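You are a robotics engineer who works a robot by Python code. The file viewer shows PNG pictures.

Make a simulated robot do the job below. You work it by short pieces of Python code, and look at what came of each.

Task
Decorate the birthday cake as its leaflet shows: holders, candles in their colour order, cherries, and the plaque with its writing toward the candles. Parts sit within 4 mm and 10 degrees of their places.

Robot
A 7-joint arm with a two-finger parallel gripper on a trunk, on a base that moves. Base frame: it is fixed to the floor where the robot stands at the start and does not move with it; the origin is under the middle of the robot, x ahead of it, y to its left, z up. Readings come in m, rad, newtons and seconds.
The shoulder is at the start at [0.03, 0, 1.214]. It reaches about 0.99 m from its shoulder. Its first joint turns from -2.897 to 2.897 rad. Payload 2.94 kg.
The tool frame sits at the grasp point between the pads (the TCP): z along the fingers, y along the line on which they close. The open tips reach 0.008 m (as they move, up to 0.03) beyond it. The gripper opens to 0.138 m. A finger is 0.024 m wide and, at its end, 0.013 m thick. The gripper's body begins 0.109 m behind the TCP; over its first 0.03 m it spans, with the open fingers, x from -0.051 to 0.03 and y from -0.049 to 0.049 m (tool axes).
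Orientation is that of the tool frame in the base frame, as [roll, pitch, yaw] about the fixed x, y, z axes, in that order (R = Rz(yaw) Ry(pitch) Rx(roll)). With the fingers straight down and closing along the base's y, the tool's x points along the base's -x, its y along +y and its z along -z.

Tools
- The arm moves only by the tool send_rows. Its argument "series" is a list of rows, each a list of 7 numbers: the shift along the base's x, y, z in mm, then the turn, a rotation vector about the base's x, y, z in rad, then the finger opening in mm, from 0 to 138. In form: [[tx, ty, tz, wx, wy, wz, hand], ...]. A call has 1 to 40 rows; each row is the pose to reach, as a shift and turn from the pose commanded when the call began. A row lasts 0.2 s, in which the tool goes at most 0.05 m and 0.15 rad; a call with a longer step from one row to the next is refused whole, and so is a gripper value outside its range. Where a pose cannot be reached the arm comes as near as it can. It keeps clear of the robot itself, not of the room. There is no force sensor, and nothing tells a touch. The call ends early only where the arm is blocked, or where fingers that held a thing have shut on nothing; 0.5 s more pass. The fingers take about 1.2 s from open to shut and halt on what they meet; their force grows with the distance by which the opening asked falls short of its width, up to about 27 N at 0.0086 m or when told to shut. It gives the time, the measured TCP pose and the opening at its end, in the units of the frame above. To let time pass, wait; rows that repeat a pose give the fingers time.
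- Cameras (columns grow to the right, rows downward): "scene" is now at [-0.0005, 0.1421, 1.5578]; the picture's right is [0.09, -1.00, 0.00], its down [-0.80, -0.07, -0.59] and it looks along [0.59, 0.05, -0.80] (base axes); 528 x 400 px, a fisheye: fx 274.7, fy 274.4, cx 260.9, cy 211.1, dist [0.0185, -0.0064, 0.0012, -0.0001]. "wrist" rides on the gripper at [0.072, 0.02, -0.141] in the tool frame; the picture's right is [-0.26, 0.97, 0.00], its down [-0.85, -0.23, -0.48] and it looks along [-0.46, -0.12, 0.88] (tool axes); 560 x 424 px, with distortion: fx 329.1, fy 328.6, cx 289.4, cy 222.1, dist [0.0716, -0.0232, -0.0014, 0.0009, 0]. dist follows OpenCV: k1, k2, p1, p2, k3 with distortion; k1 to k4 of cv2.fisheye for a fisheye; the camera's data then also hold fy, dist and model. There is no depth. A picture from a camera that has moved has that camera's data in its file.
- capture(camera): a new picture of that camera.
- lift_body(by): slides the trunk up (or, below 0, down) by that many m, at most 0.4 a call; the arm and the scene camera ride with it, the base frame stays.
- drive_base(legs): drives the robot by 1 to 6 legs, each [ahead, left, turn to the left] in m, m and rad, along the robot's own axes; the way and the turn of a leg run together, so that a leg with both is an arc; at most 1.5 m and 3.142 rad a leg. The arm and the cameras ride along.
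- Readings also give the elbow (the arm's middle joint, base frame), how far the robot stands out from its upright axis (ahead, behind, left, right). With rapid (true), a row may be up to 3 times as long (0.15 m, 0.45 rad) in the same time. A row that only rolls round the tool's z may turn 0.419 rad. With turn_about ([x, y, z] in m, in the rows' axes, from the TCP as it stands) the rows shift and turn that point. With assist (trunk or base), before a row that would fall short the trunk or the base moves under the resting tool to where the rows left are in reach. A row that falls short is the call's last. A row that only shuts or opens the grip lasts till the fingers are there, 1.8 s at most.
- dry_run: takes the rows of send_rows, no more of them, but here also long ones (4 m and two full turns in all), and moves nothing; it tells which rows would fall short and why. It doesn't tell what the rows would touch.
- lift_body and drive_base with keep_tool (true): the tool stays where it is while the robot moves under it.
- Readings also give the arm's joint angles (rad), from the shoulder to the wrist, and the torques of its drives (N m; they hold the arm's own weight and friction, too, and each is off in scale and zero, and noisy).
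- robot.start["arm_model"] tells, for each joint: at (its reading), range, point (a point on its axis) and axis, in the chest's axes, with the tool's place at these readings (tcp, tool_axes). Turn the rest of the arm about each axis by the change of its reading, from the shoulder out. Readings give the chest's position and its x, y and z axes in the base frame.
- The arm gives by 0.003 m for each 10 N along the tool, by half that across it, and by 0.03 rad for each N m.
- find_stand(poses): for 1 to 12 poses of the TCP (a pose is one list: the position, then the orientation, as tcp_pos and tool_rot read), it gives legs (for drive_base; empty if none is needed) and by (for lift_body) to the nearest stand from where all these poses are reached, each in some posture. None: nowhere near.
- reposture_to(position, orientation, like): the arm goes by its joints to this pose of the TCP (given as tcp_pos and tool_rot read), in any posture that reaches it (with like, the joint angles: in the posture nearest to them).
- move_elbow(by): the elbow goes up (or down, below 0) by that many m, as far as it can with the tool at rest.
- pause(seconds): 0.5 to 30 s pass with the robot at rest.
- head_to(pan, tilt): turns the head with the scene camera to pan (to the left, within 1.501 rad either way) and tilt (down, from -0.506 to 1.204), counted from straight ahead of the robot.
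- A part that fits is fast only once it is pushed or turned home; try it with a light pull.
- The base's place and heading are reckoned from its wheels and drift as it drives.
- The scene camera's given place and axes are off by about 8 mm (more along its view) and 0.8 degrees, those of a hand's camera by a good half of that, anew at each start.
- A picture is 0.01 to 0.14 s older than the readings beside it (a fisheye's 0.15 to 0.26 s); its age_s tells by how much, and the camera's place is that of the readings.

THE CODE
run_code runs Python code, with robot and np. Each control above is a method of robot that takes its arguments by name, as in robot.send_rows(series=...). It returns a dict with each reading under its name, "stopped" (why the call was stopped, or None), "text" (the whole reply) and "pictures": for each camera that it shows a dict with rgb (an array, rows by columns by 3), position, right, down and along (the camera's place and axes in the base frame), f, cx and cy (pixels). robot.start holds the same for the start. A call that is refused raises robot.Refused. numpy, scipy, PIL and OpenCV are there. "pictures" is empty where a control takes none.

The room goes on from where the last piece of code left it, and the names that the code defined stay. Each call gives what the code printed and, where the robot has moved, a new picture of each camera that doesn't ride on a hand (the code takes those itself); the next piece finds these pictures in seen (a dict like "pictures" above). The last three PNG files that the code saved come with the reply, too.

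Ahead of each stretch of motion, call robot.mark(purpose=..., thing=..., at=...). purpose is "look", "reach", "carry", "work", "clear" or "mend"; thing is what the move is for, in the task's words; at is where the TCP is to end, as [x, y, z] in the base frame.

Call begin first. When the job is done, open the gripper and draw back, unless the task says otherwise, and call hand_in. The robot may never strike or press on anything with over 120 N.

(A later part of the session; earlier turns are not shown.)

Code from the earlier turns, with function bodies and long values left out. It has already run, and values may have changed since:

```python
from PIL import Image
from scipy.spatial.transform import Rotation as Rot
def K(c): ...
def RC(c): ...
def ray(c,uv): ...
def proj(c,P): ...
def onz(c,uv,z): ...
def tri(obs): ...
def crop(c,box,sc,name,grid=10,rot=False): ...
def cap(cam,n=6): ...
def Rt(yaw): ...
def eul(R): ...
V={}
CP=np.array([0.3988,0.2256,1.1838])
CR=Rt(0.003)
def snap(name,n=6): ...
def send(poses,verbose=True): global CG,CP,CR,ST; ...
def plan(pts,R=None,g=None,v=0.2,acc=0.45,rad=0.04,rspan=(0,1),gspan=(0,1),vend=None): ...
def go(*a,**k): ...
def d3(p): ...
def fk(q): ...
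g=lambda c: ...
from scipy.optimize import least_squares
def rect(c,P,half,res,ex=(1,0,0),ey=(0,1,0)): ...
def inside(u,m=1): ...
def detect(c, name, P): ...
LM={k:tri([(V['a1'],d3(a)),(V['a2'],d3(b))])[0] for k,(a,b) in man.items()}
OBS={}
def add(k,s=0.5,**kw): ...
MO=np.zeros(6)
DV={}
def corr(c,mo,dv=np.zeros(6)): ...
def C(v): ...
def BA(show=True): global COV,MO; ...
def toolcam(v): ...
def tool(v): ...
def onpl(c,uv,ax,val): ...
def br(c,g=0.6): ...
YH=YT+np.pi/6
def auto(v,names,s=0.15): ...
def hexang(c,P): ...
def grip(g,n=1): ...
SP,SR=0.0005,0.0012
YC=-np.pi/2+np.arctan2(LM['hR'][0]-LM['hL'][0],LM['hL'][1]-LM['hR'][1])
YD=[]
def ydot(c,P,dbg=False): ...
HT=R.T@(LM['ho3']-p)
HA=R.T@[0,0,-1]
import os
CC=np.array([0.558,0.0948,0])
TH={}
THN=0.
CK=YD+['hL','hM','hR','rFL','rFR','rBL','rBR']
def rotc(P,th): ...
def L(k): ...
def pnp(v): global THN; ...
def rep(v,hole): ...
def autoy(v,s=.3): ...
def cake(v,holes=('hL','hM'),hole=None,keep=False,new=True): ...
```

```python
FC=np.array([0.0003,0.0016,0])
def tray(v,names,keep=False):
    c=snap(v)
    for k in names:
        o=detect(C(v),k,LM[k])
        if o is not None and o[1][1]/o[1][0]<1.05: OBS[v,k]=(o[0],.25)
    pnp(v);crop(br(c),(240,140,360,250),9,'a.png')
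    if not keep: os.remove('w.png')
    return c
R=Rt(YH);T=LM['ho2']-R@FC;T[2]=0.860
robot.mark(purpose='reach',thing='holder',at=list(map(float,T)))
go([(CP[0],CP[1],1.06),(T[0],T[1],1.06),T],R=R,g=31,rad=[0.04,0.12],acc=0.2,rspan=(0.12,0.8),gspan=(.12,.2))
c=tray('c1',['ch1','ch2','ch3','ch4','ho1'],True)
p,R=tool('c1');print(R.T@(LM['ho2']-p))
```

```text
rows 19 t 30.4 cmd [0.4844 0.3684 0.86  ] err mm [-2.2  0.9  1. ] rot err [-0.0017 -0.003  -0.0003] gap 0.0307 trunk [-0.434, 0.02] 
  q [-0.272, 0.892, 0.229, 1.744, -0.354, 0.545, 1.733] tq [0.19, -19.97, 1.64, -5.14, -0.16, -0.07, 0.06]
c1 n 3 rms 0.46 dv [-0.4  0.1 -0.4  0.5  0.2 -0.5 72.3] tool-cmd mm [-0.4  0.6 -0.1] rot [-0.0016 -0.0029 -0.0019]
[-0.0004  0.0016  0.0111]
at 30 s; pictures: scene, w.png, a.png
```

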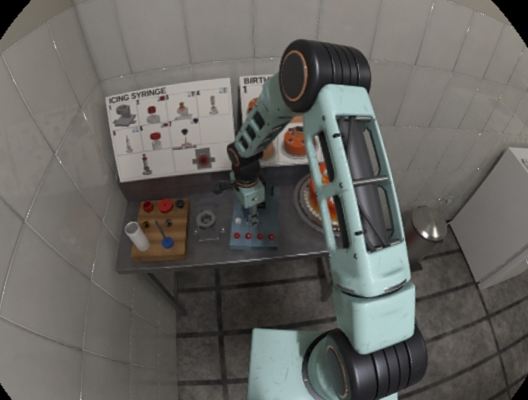

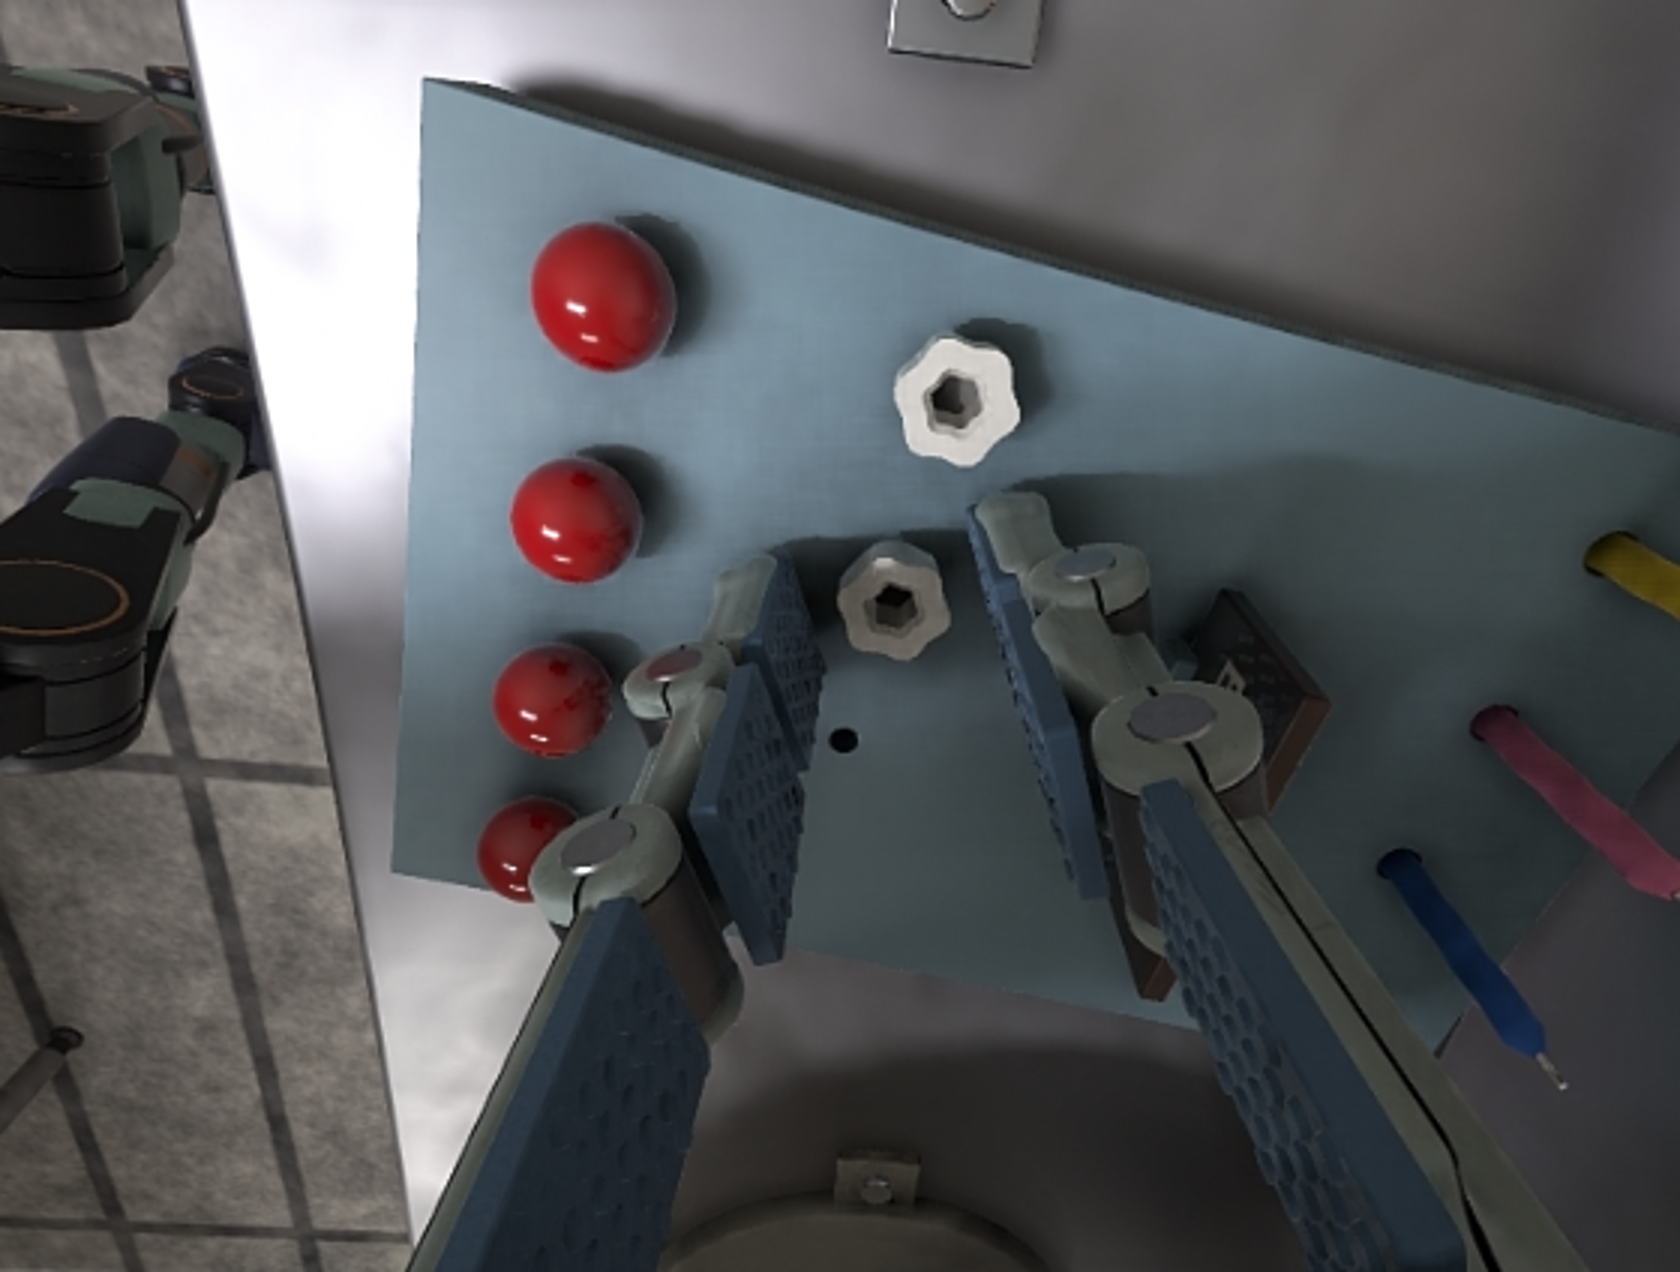

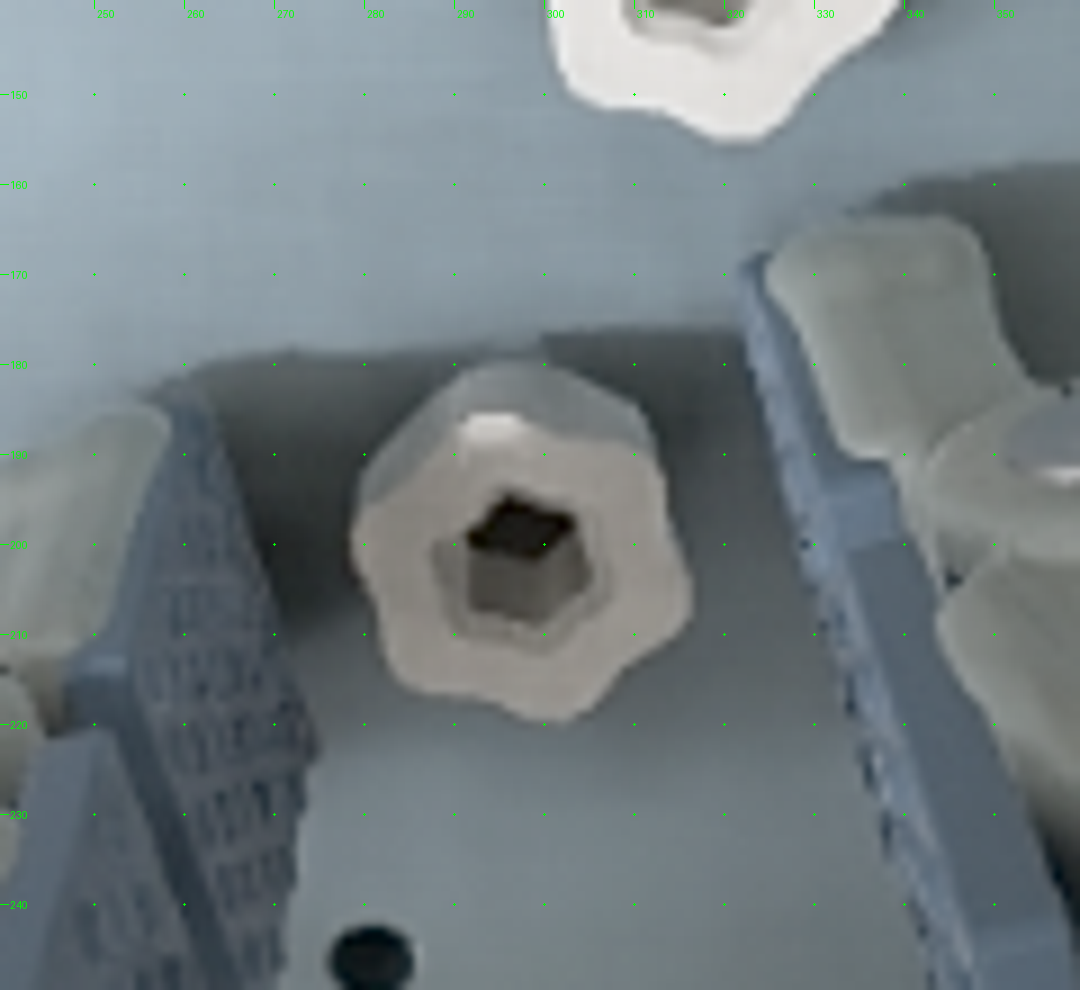

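```python
for z in (.835,.836,.837): print(z,(onz(C('c1'),(280.9,246),z)-LM['ho3'])*1000)
p,R=tool('c1');HT=R.T@(onz(C('c1'),(297.4,202.6),LM['ho2'][2])-p);HA=R.T@[0,0,-1];print(HT,HA)
grip(8)
c=tray('c2',['ch1','ch2','ch3','ho1']);os.rename('a.png','b.png')
R=Rt(YC+THN+np.pi/6);T=L('hM')-R@(HT+HA*.027)+[0,0,.0035]
robot.mark(purpose='carry',thing='holder',at=[float(T[0]),float(T[1]),1.001])
go([(CP[0],CP[1],1.075),(T[0],T[1],1.075),T],R=R,rad=[0.13,0.04],acc=0.2,rspan=(0.15,0.85))
c=cake('c3',('hL',),'hM',True)
```

```text
0.835 [  0.019   -0.3793 -13.7021]
0.836 [ -0.1399   0.2469 -12.7021]
0.837 [ -0.2989   0.8732 -11.7021]
[-0.0001  0.0016  0.0111] [ 0.0029 -0.0016  1.    ]
rows 1 t 31.2 cmd [0.4844 0.3684 0.86  ] err mm [-2.1  0.8  1. ] rot err [-0.0017 -0.003  -0.0003] gap 0.0177 trunk [-0.434, 0.02] 
  q [-0.272, 0.892, 0.229, 1.744, -0.354, 0.545, 1.733] tq [0.36, -19.71, 1.93, -4.84, -0.07, -0.04, 0.0]
c2 n 3 rms 0.41 dv [-0.3  0.2 -0.4  0.4  0.1 -0.5 72.3] tool-cmd mm [-0.3  0.6 -0.1] rot [-0.0017 -0.0033 -0.002 ]
rows 18 t 35.3 cmd [0.5288 0.0852 1.0183] err mm [-0.3  1.5 -3.2] rot err [-0.0033  0.0047 -0.0025] gap 0.0172 trunk [-0.434, 0.02] 
  q [0.391, 0.59, 0.342, 1.749, -0.257, 0.85, 0.857] tq [0.01, -17.75, 1.82, -6.28, -0.13, 0.01, 0.07]
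c3 n 5 rms 0.53 dv [-0.4  0.4  0.6  0.3  0.3  0.  70.9] tool-cmd mm [-0.4  0.3 -2.3] rot [-0.0033  0.003  -0.0023]
tool [0.5284 0.0855 1.016 ] top-hole mm [-0.3  0.2 28.1] spike-hole [-0.5  0.1  1.1]
at 35 s; pictures: scene, b.png, w.png, a.png
```

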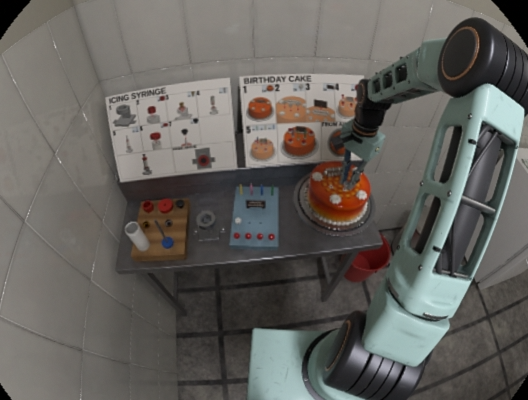

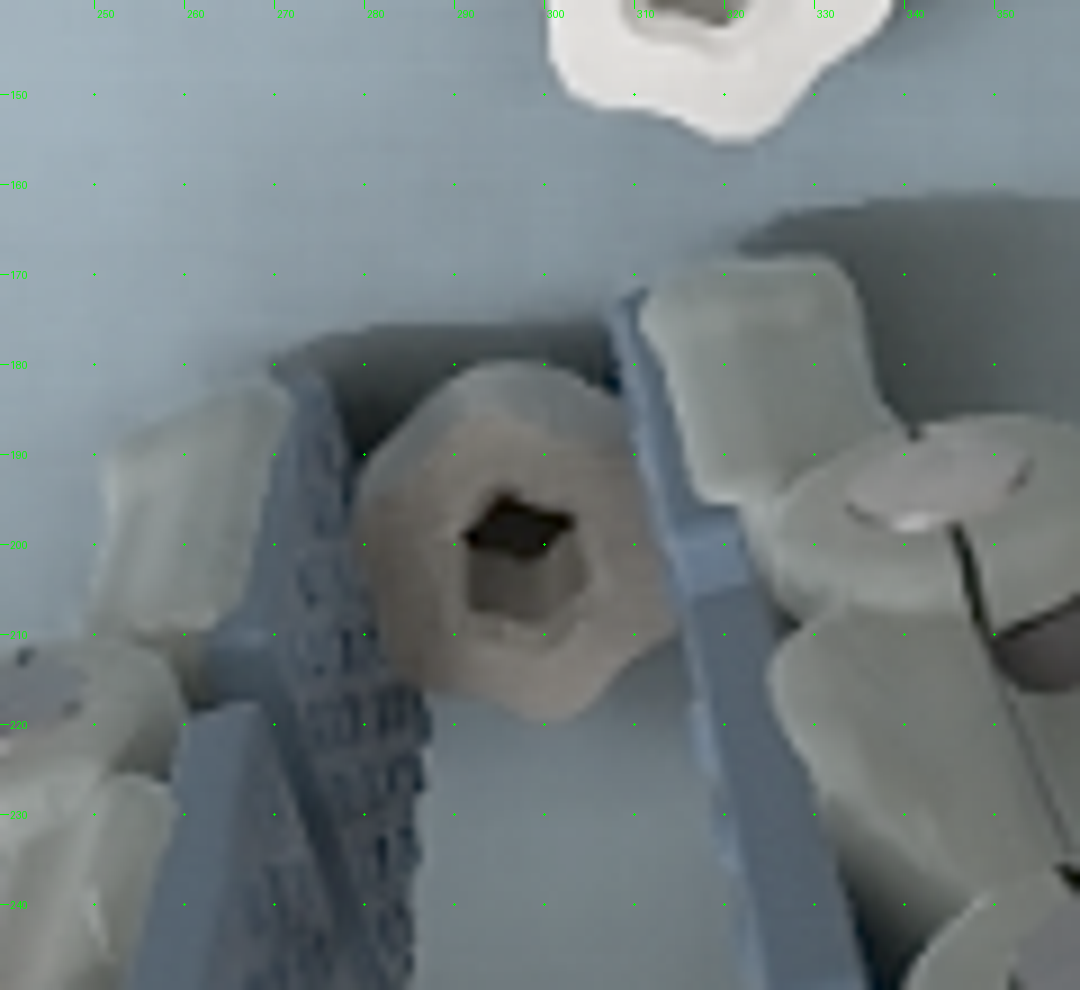

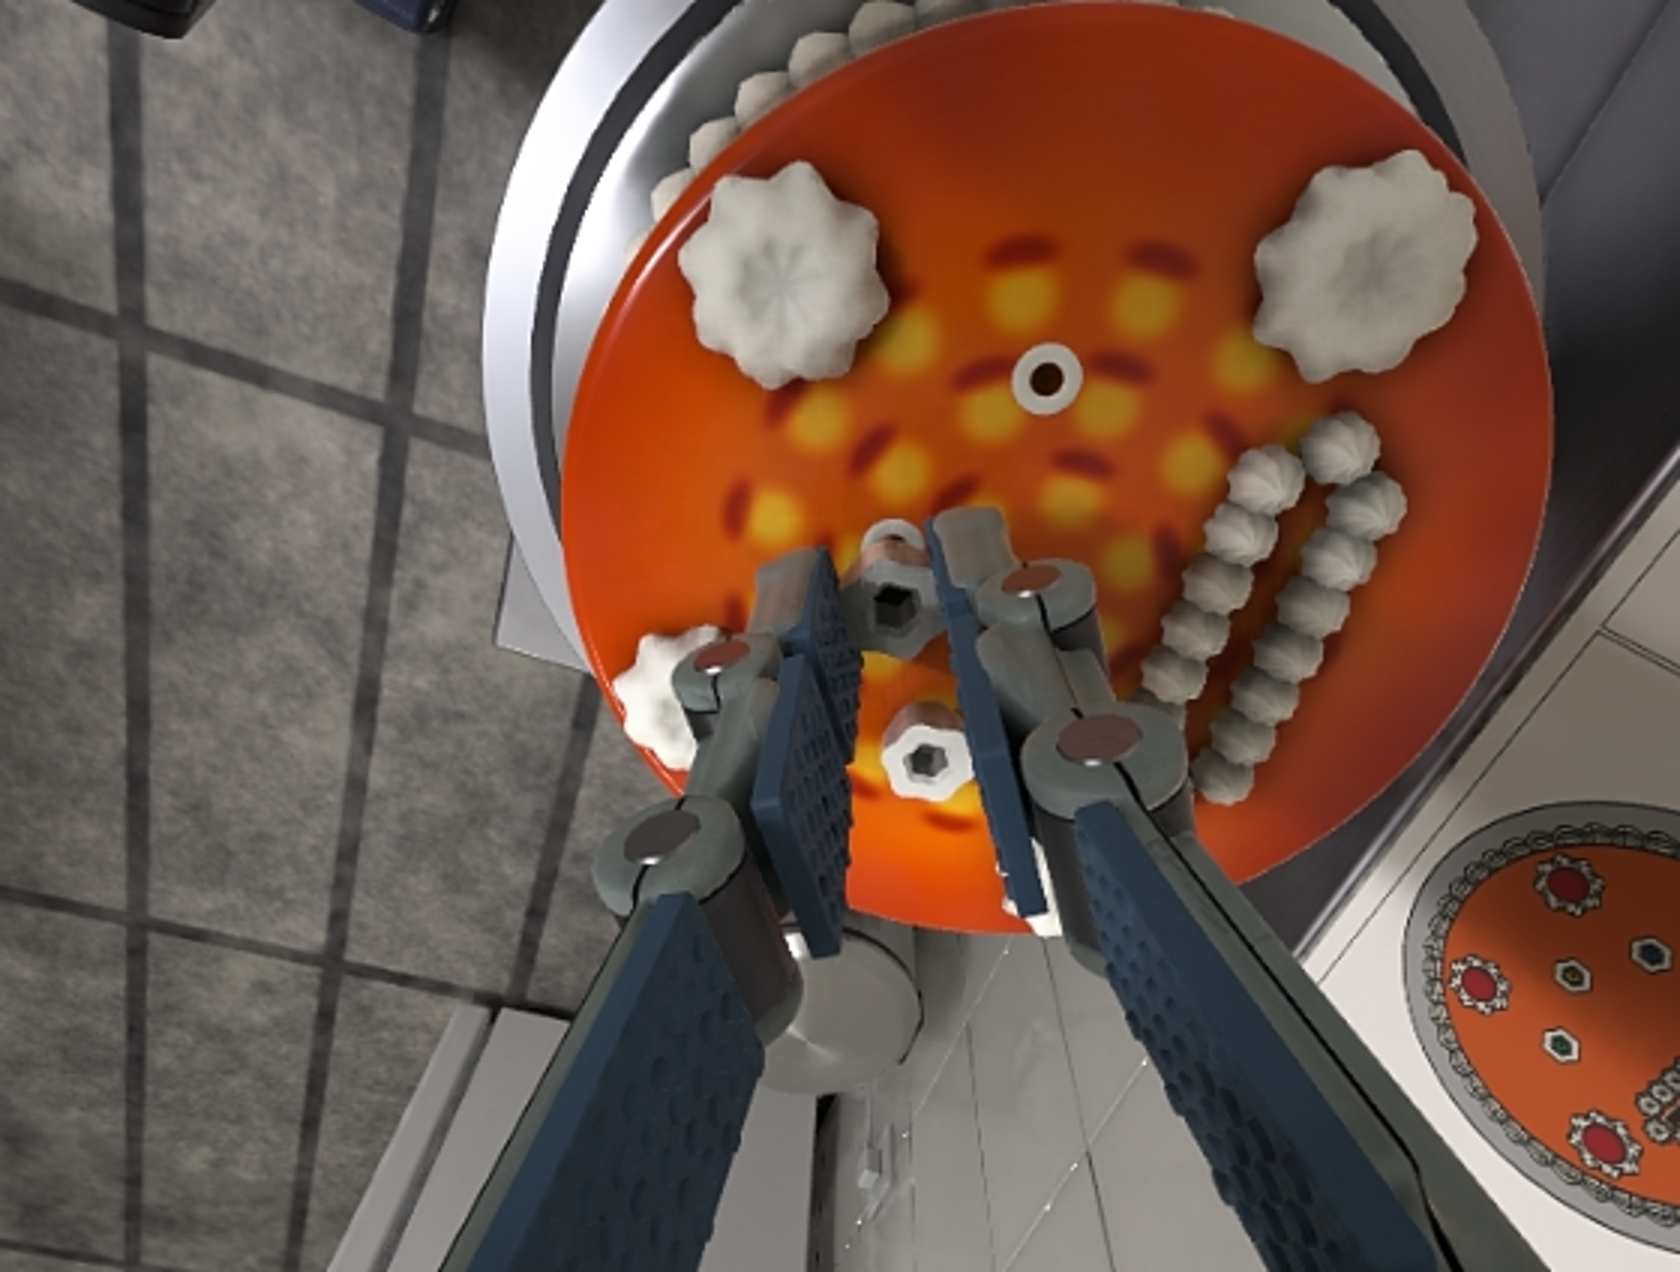

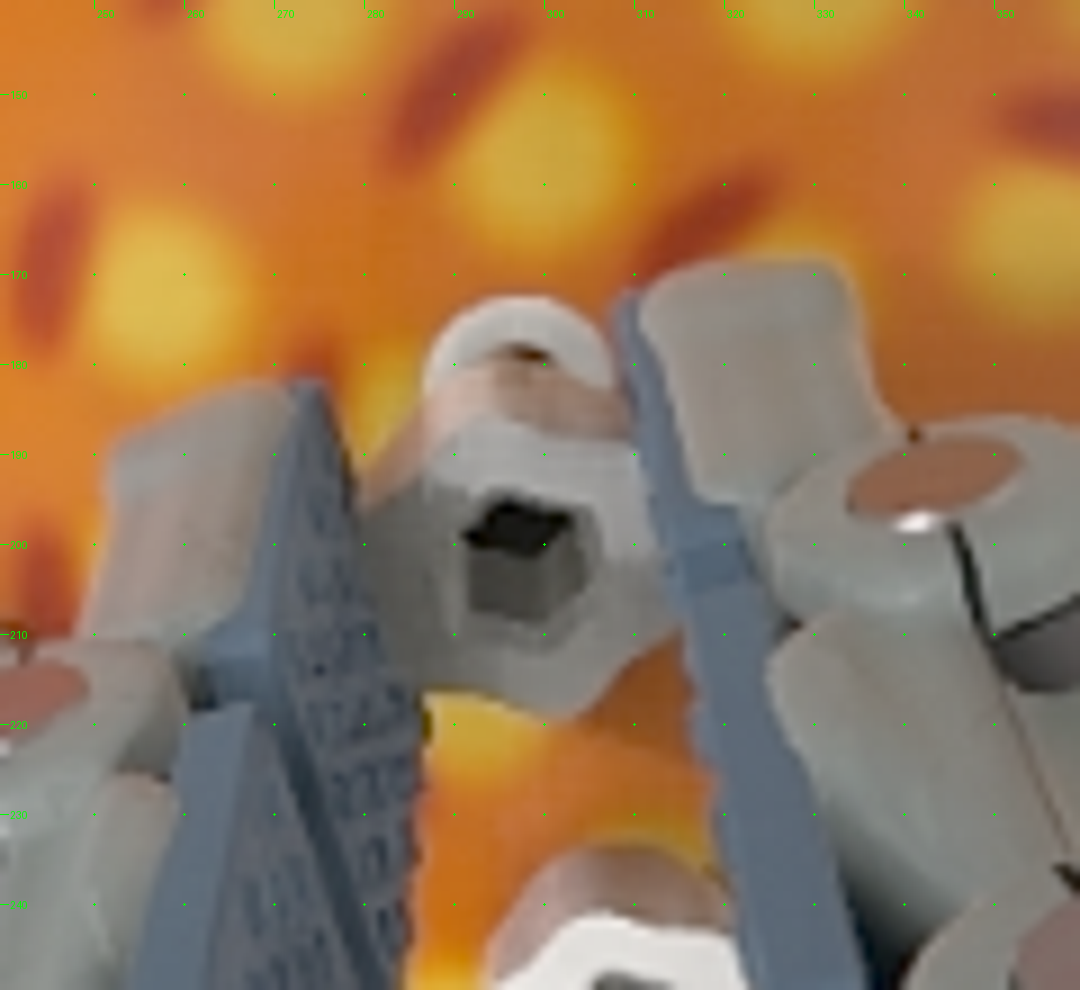

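```python
def side(vs,box,sc,name,gm=.6):
    ims=[]
    for v in vs:
        crop(br(V[v],gm),box,sc,'tmp.png',grid=5);ims.append(np.array(Image.open('tmp.png')))
    os.remove('tmp.png');Image.fromarray(np.concatenate(ims,1)).save(name)
side(['c2','c3','b8'],(275,168,320,225),13,'a.png')
```

```text
at 35 s; pictures: a.png
```

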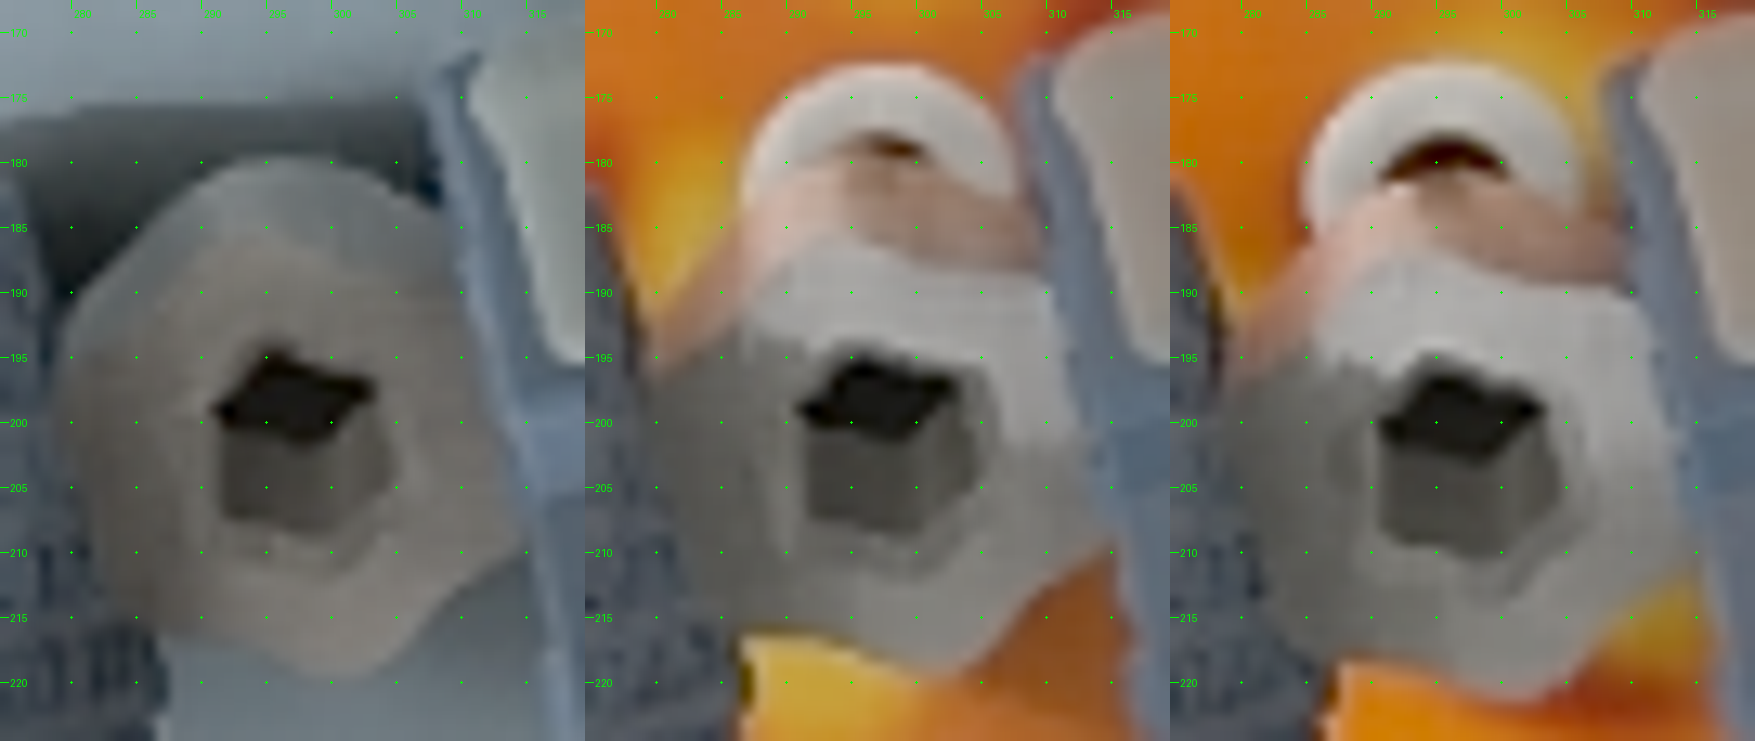

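```python
go([(CP[0]+.0002,CP[1],0.998)],acc=0.06,v=0.025)
c=cake('c4',('hL',),'hM')
```

```text
rows 7 t 36.9 cmd [0.529  0.0852 0.998 ] err mm [ 0.4 -0.1  3.7] rot err [-0.0054 -0.0003 -0.0035] gap 0.0172 trunk [-0.434, 0.02] 
  q [0.38, 0.618, 0.33, 1.752, -0.267, 0.815, 0.864] tq [0.52, -14.74, 1.04, -5.02, -0.14, -0.31, 0.01]
c4 n 3 rms 0.52 dv [ 0.  -0.3  0.5 -0.3 -0.2 -0.1 72.9] tool-cmd mm [ 0.8 -0.   2.6] rot [-0.0052  0.0011 -0.0035]
tool [0.5297 0.0852 1.0006] top-hole mm [ 1.  -0.1 12.7] spike-hole [  0.9  -0.2 -14.3]
at 37 s; pictures: scene, a.png
```

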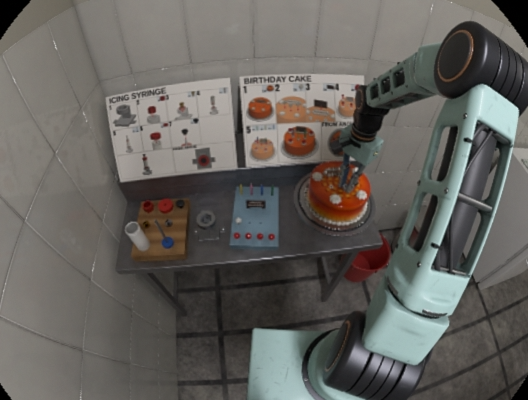

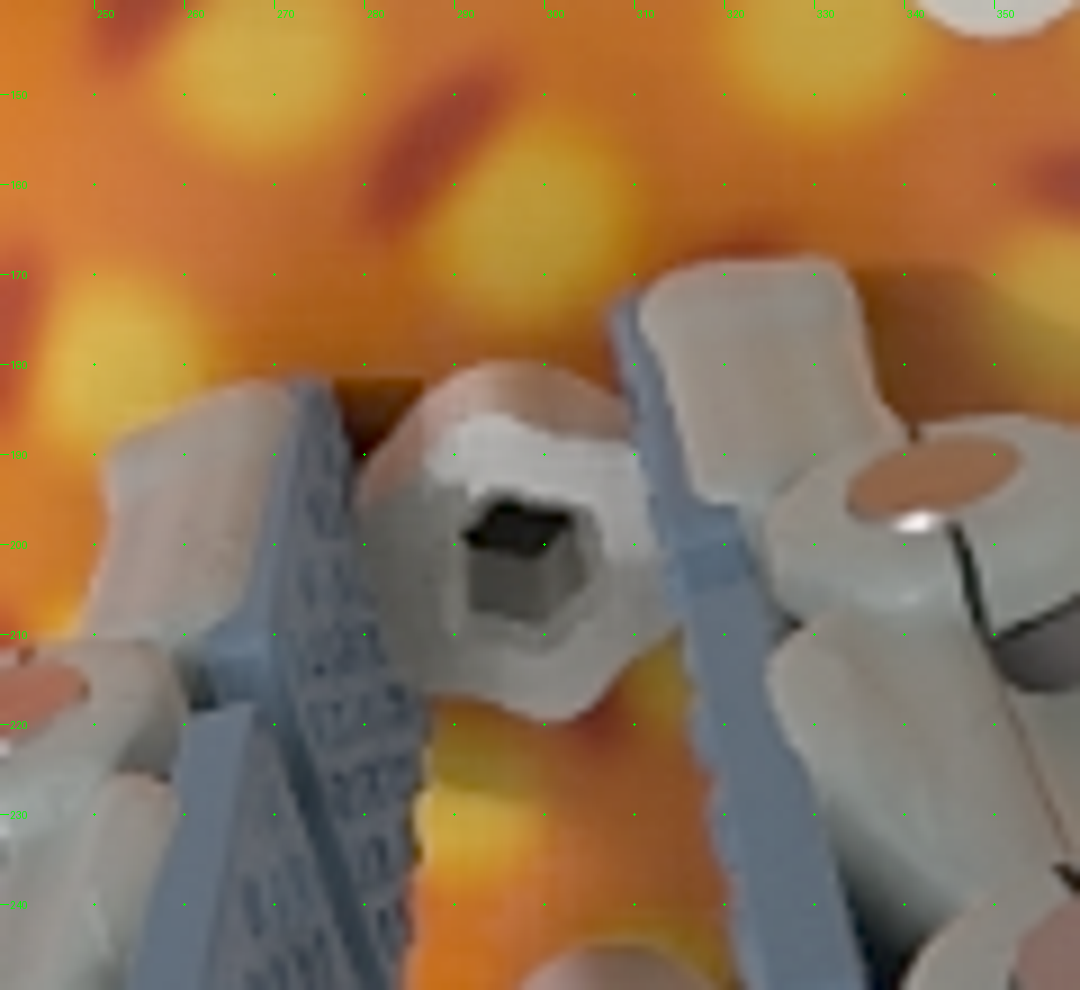

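```python
robot.mark(purpose='clear',thing='holder',at=[0.529,0.0852,1.05])
send([(CP+[0,0,.0015],CR,27)]*3)
R=Rt(YH);T=LM['ho1']-R@FC;T[2]=0.860
robot.mark(purpose='reach',thing='holder',at=list(map(float,T)))
go([(CP[0],CP[1],1.06),(T[0],T[1],1.06),T],R=R,g=31,rad=[0.04,0.12],acc=0.2,rspan=(0.12,0.8),gspan=(.12,.13))
c=tray('d1',['ch1','ch2','ch3','ch4'],True)
p,R=tool('d1');print(R.T@(LM['ho1']-p),proj(C('d1'),LM['ho1']))
```

```text
rows 3 t 37.7 cmd [0.529  0.0852 0.9995] err mm [-1.   0.4  1.2] rot err [-0.0011  0.0011  0.0035] gap 0.0276 trunk [-0.434, 0.02] 
  q [0.387, 0.616, 0.333, 1.758, -0.264, 0.81, 0.853] tq [0.63, -17.42, 1.83, -6.67, -0.07, 0.02, -0.03]
rows 19 t 41.9 cmd [0.483  0.4042 0.86  ] err mm [0.1 2.8 1.1] rot err [-0.0019  0.003   0.0047] gap 0.0315 trunk [-0.434, 0.02] 
  q [-0.326, 0.922, 0.251, 1.669, -0.358, 0.602, 1.785] tq [0.17, -20.62, 1.85, -4.89, -0.14, -0.06, 0.0]
d1 n 1 rms 0.25 dv [-0.4  0.5 -0.2  0.6  0.3 -0.3 72.9] tool-cmd mm [1.1 3.2 0.9] rot [-0.0018  0.0025  0.0074]
[-0.0018 -0.0011  0.0122] [293.1885 205.8143]
at 42 s; pictures: scene, w.png, a.png
```

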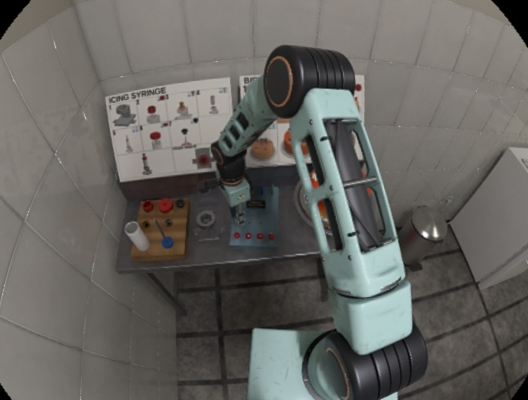

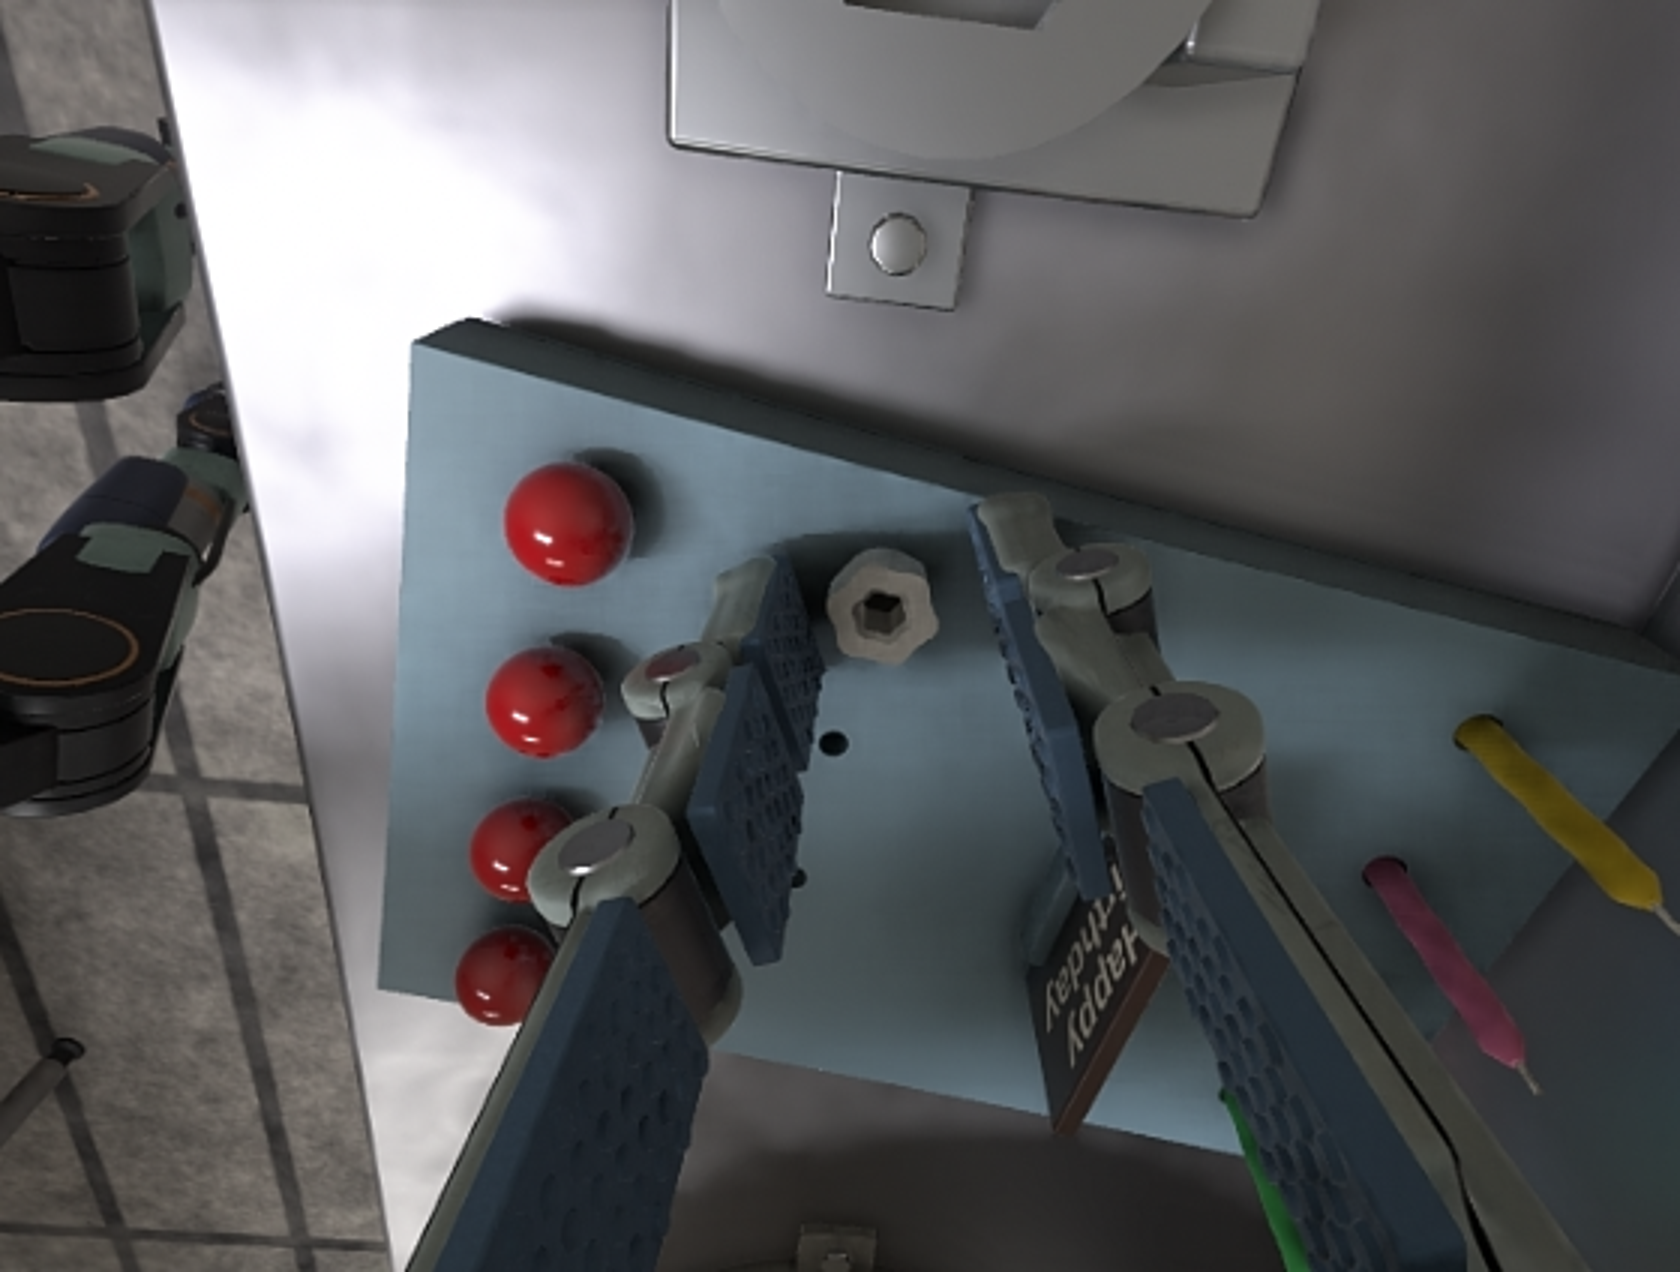

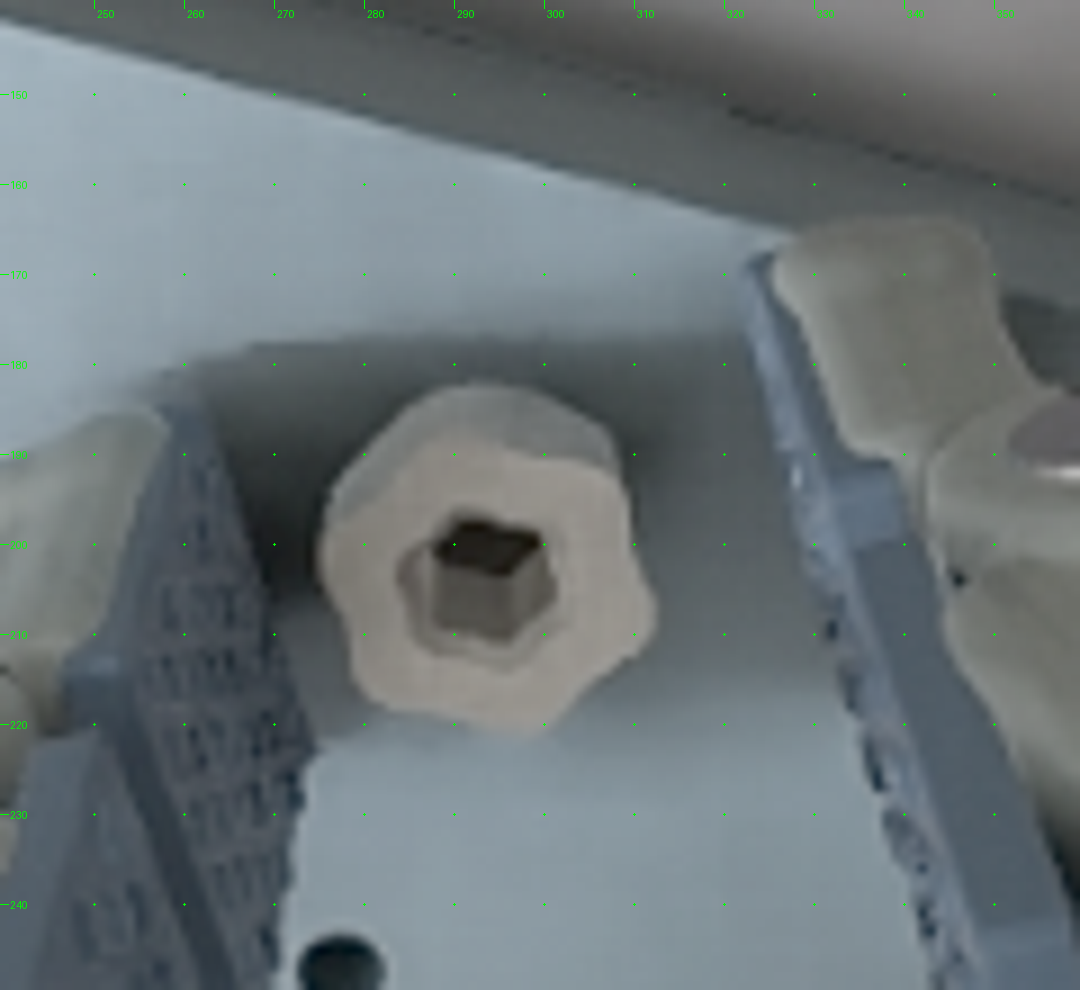

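```python
T=CP+[-.0002,-.0006,-.0003]
send([(T,CR,25)]*3)
c=tray('d2',['ch1','ch2'])
p,R=tool('d2');print(R.T@(LM['ho1']-p),proj(C('d2'),LM['ho1']))
```

```text
rows 3 t 42.8 cmd [0.4828 0.4036 0.8597] err mm [0.6 2.3 1.5] rot err [-0.0017  0.0008 -0.0023] gap 0.0244 trunk [-0.434, 0.02] 
  q [-0.326, 0.918, 0.248, 1.676, -0.356, 0.597, 1.791] tq [0.76, -20.11, 1.88, -4.69, -0.05, 0.07, 0.01]
Traceback (most recent call last):
  File "code32", line 8, in tray
    pnp(v);crop(br(c),(240,140,360,250),9,'a.png')
    ~~~^^^
  File "code29", line 13, in pnp
    o=least_squares(res,np.r_[np.zeros(6),THN],x_scale=.001,loss='soft_l1',f_scale=2.);DV[v]=o.x[:6];THN=TH[v]=o.x[6]
  File "code29", line 10, in res
    P=np.where(ck[:,None],rotc(P0,d[6]),P0)
                          ~~~~^^^^^^^^^
  File "code29", line 4, in rotc
    def rotc(P,th): return CC+(np.array(P)-CC)@Rot.from_euler('z',th).as_matrix().T
                               ~~~~~~~~~~~^~~
ValueError: operands could not be broadcast together with shapes (0,) (3,)
at 43 s; pictures: scene, w.png
```

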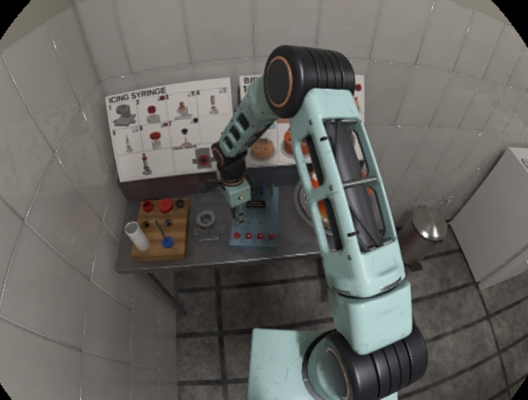

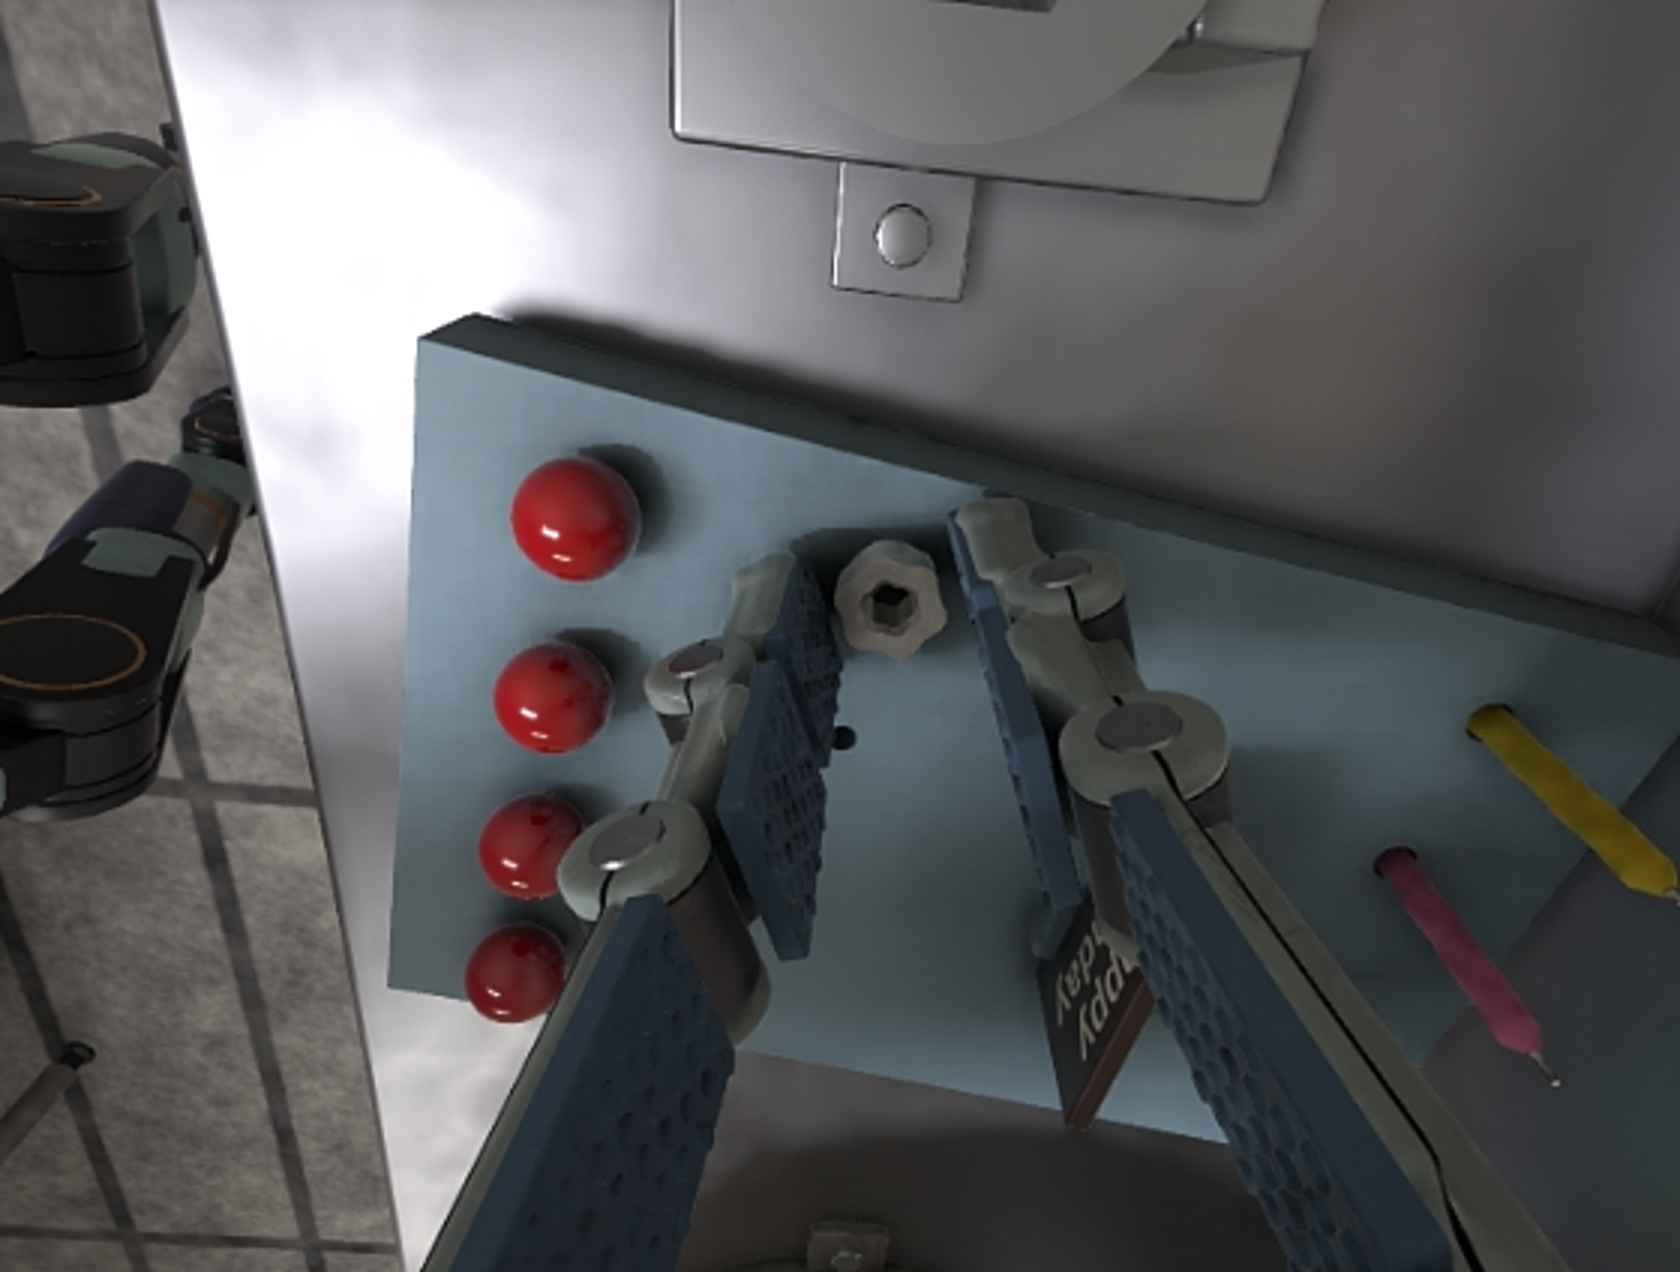

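```python
_pnp=pnp
def pnp(v):
    if any(vv==v for vv,k in OBS): _pnp(v)
    else: print(v,'no landmarks; tool-cmd',np.round((tool(v)[0]-V[v]['cp'])*1000,1))
grip(8)
c=tray('d3',['ch1','ch2'],True)
for k in ['ch1','ch2']: print(detect(C('d3'),k,LM[k]),proj(C('d3'),LM[k]))
```

```text
rows 1 t 43.6 cmd [0.4828 0.4036 0.8597] err mm [0.6 2.3 1.5] rot err [-0.0017  0.0008 -0.0003] gap 0.0172 trunk [-0.434, 0.02] 
  q [-0.326, 0.918, 0.25, 1.674, -0.356, 0.597, 1.791] tq [0.47, -20.32, 2.11, -4.71, -0.03, 0.04, 0.04]
d3 no landmarks; tool-cmd [1.1 1.6 1.8]
(array([190.1884, 173.4198]), array([18.7116, 19.9256])) [189.5952 171.8328]
(array([182.8733, 233.3596]), array([18.6977, 19.752 ])) [182.2487 231.4952]
at 44 s; pictures: scene, w.png, a.png
```

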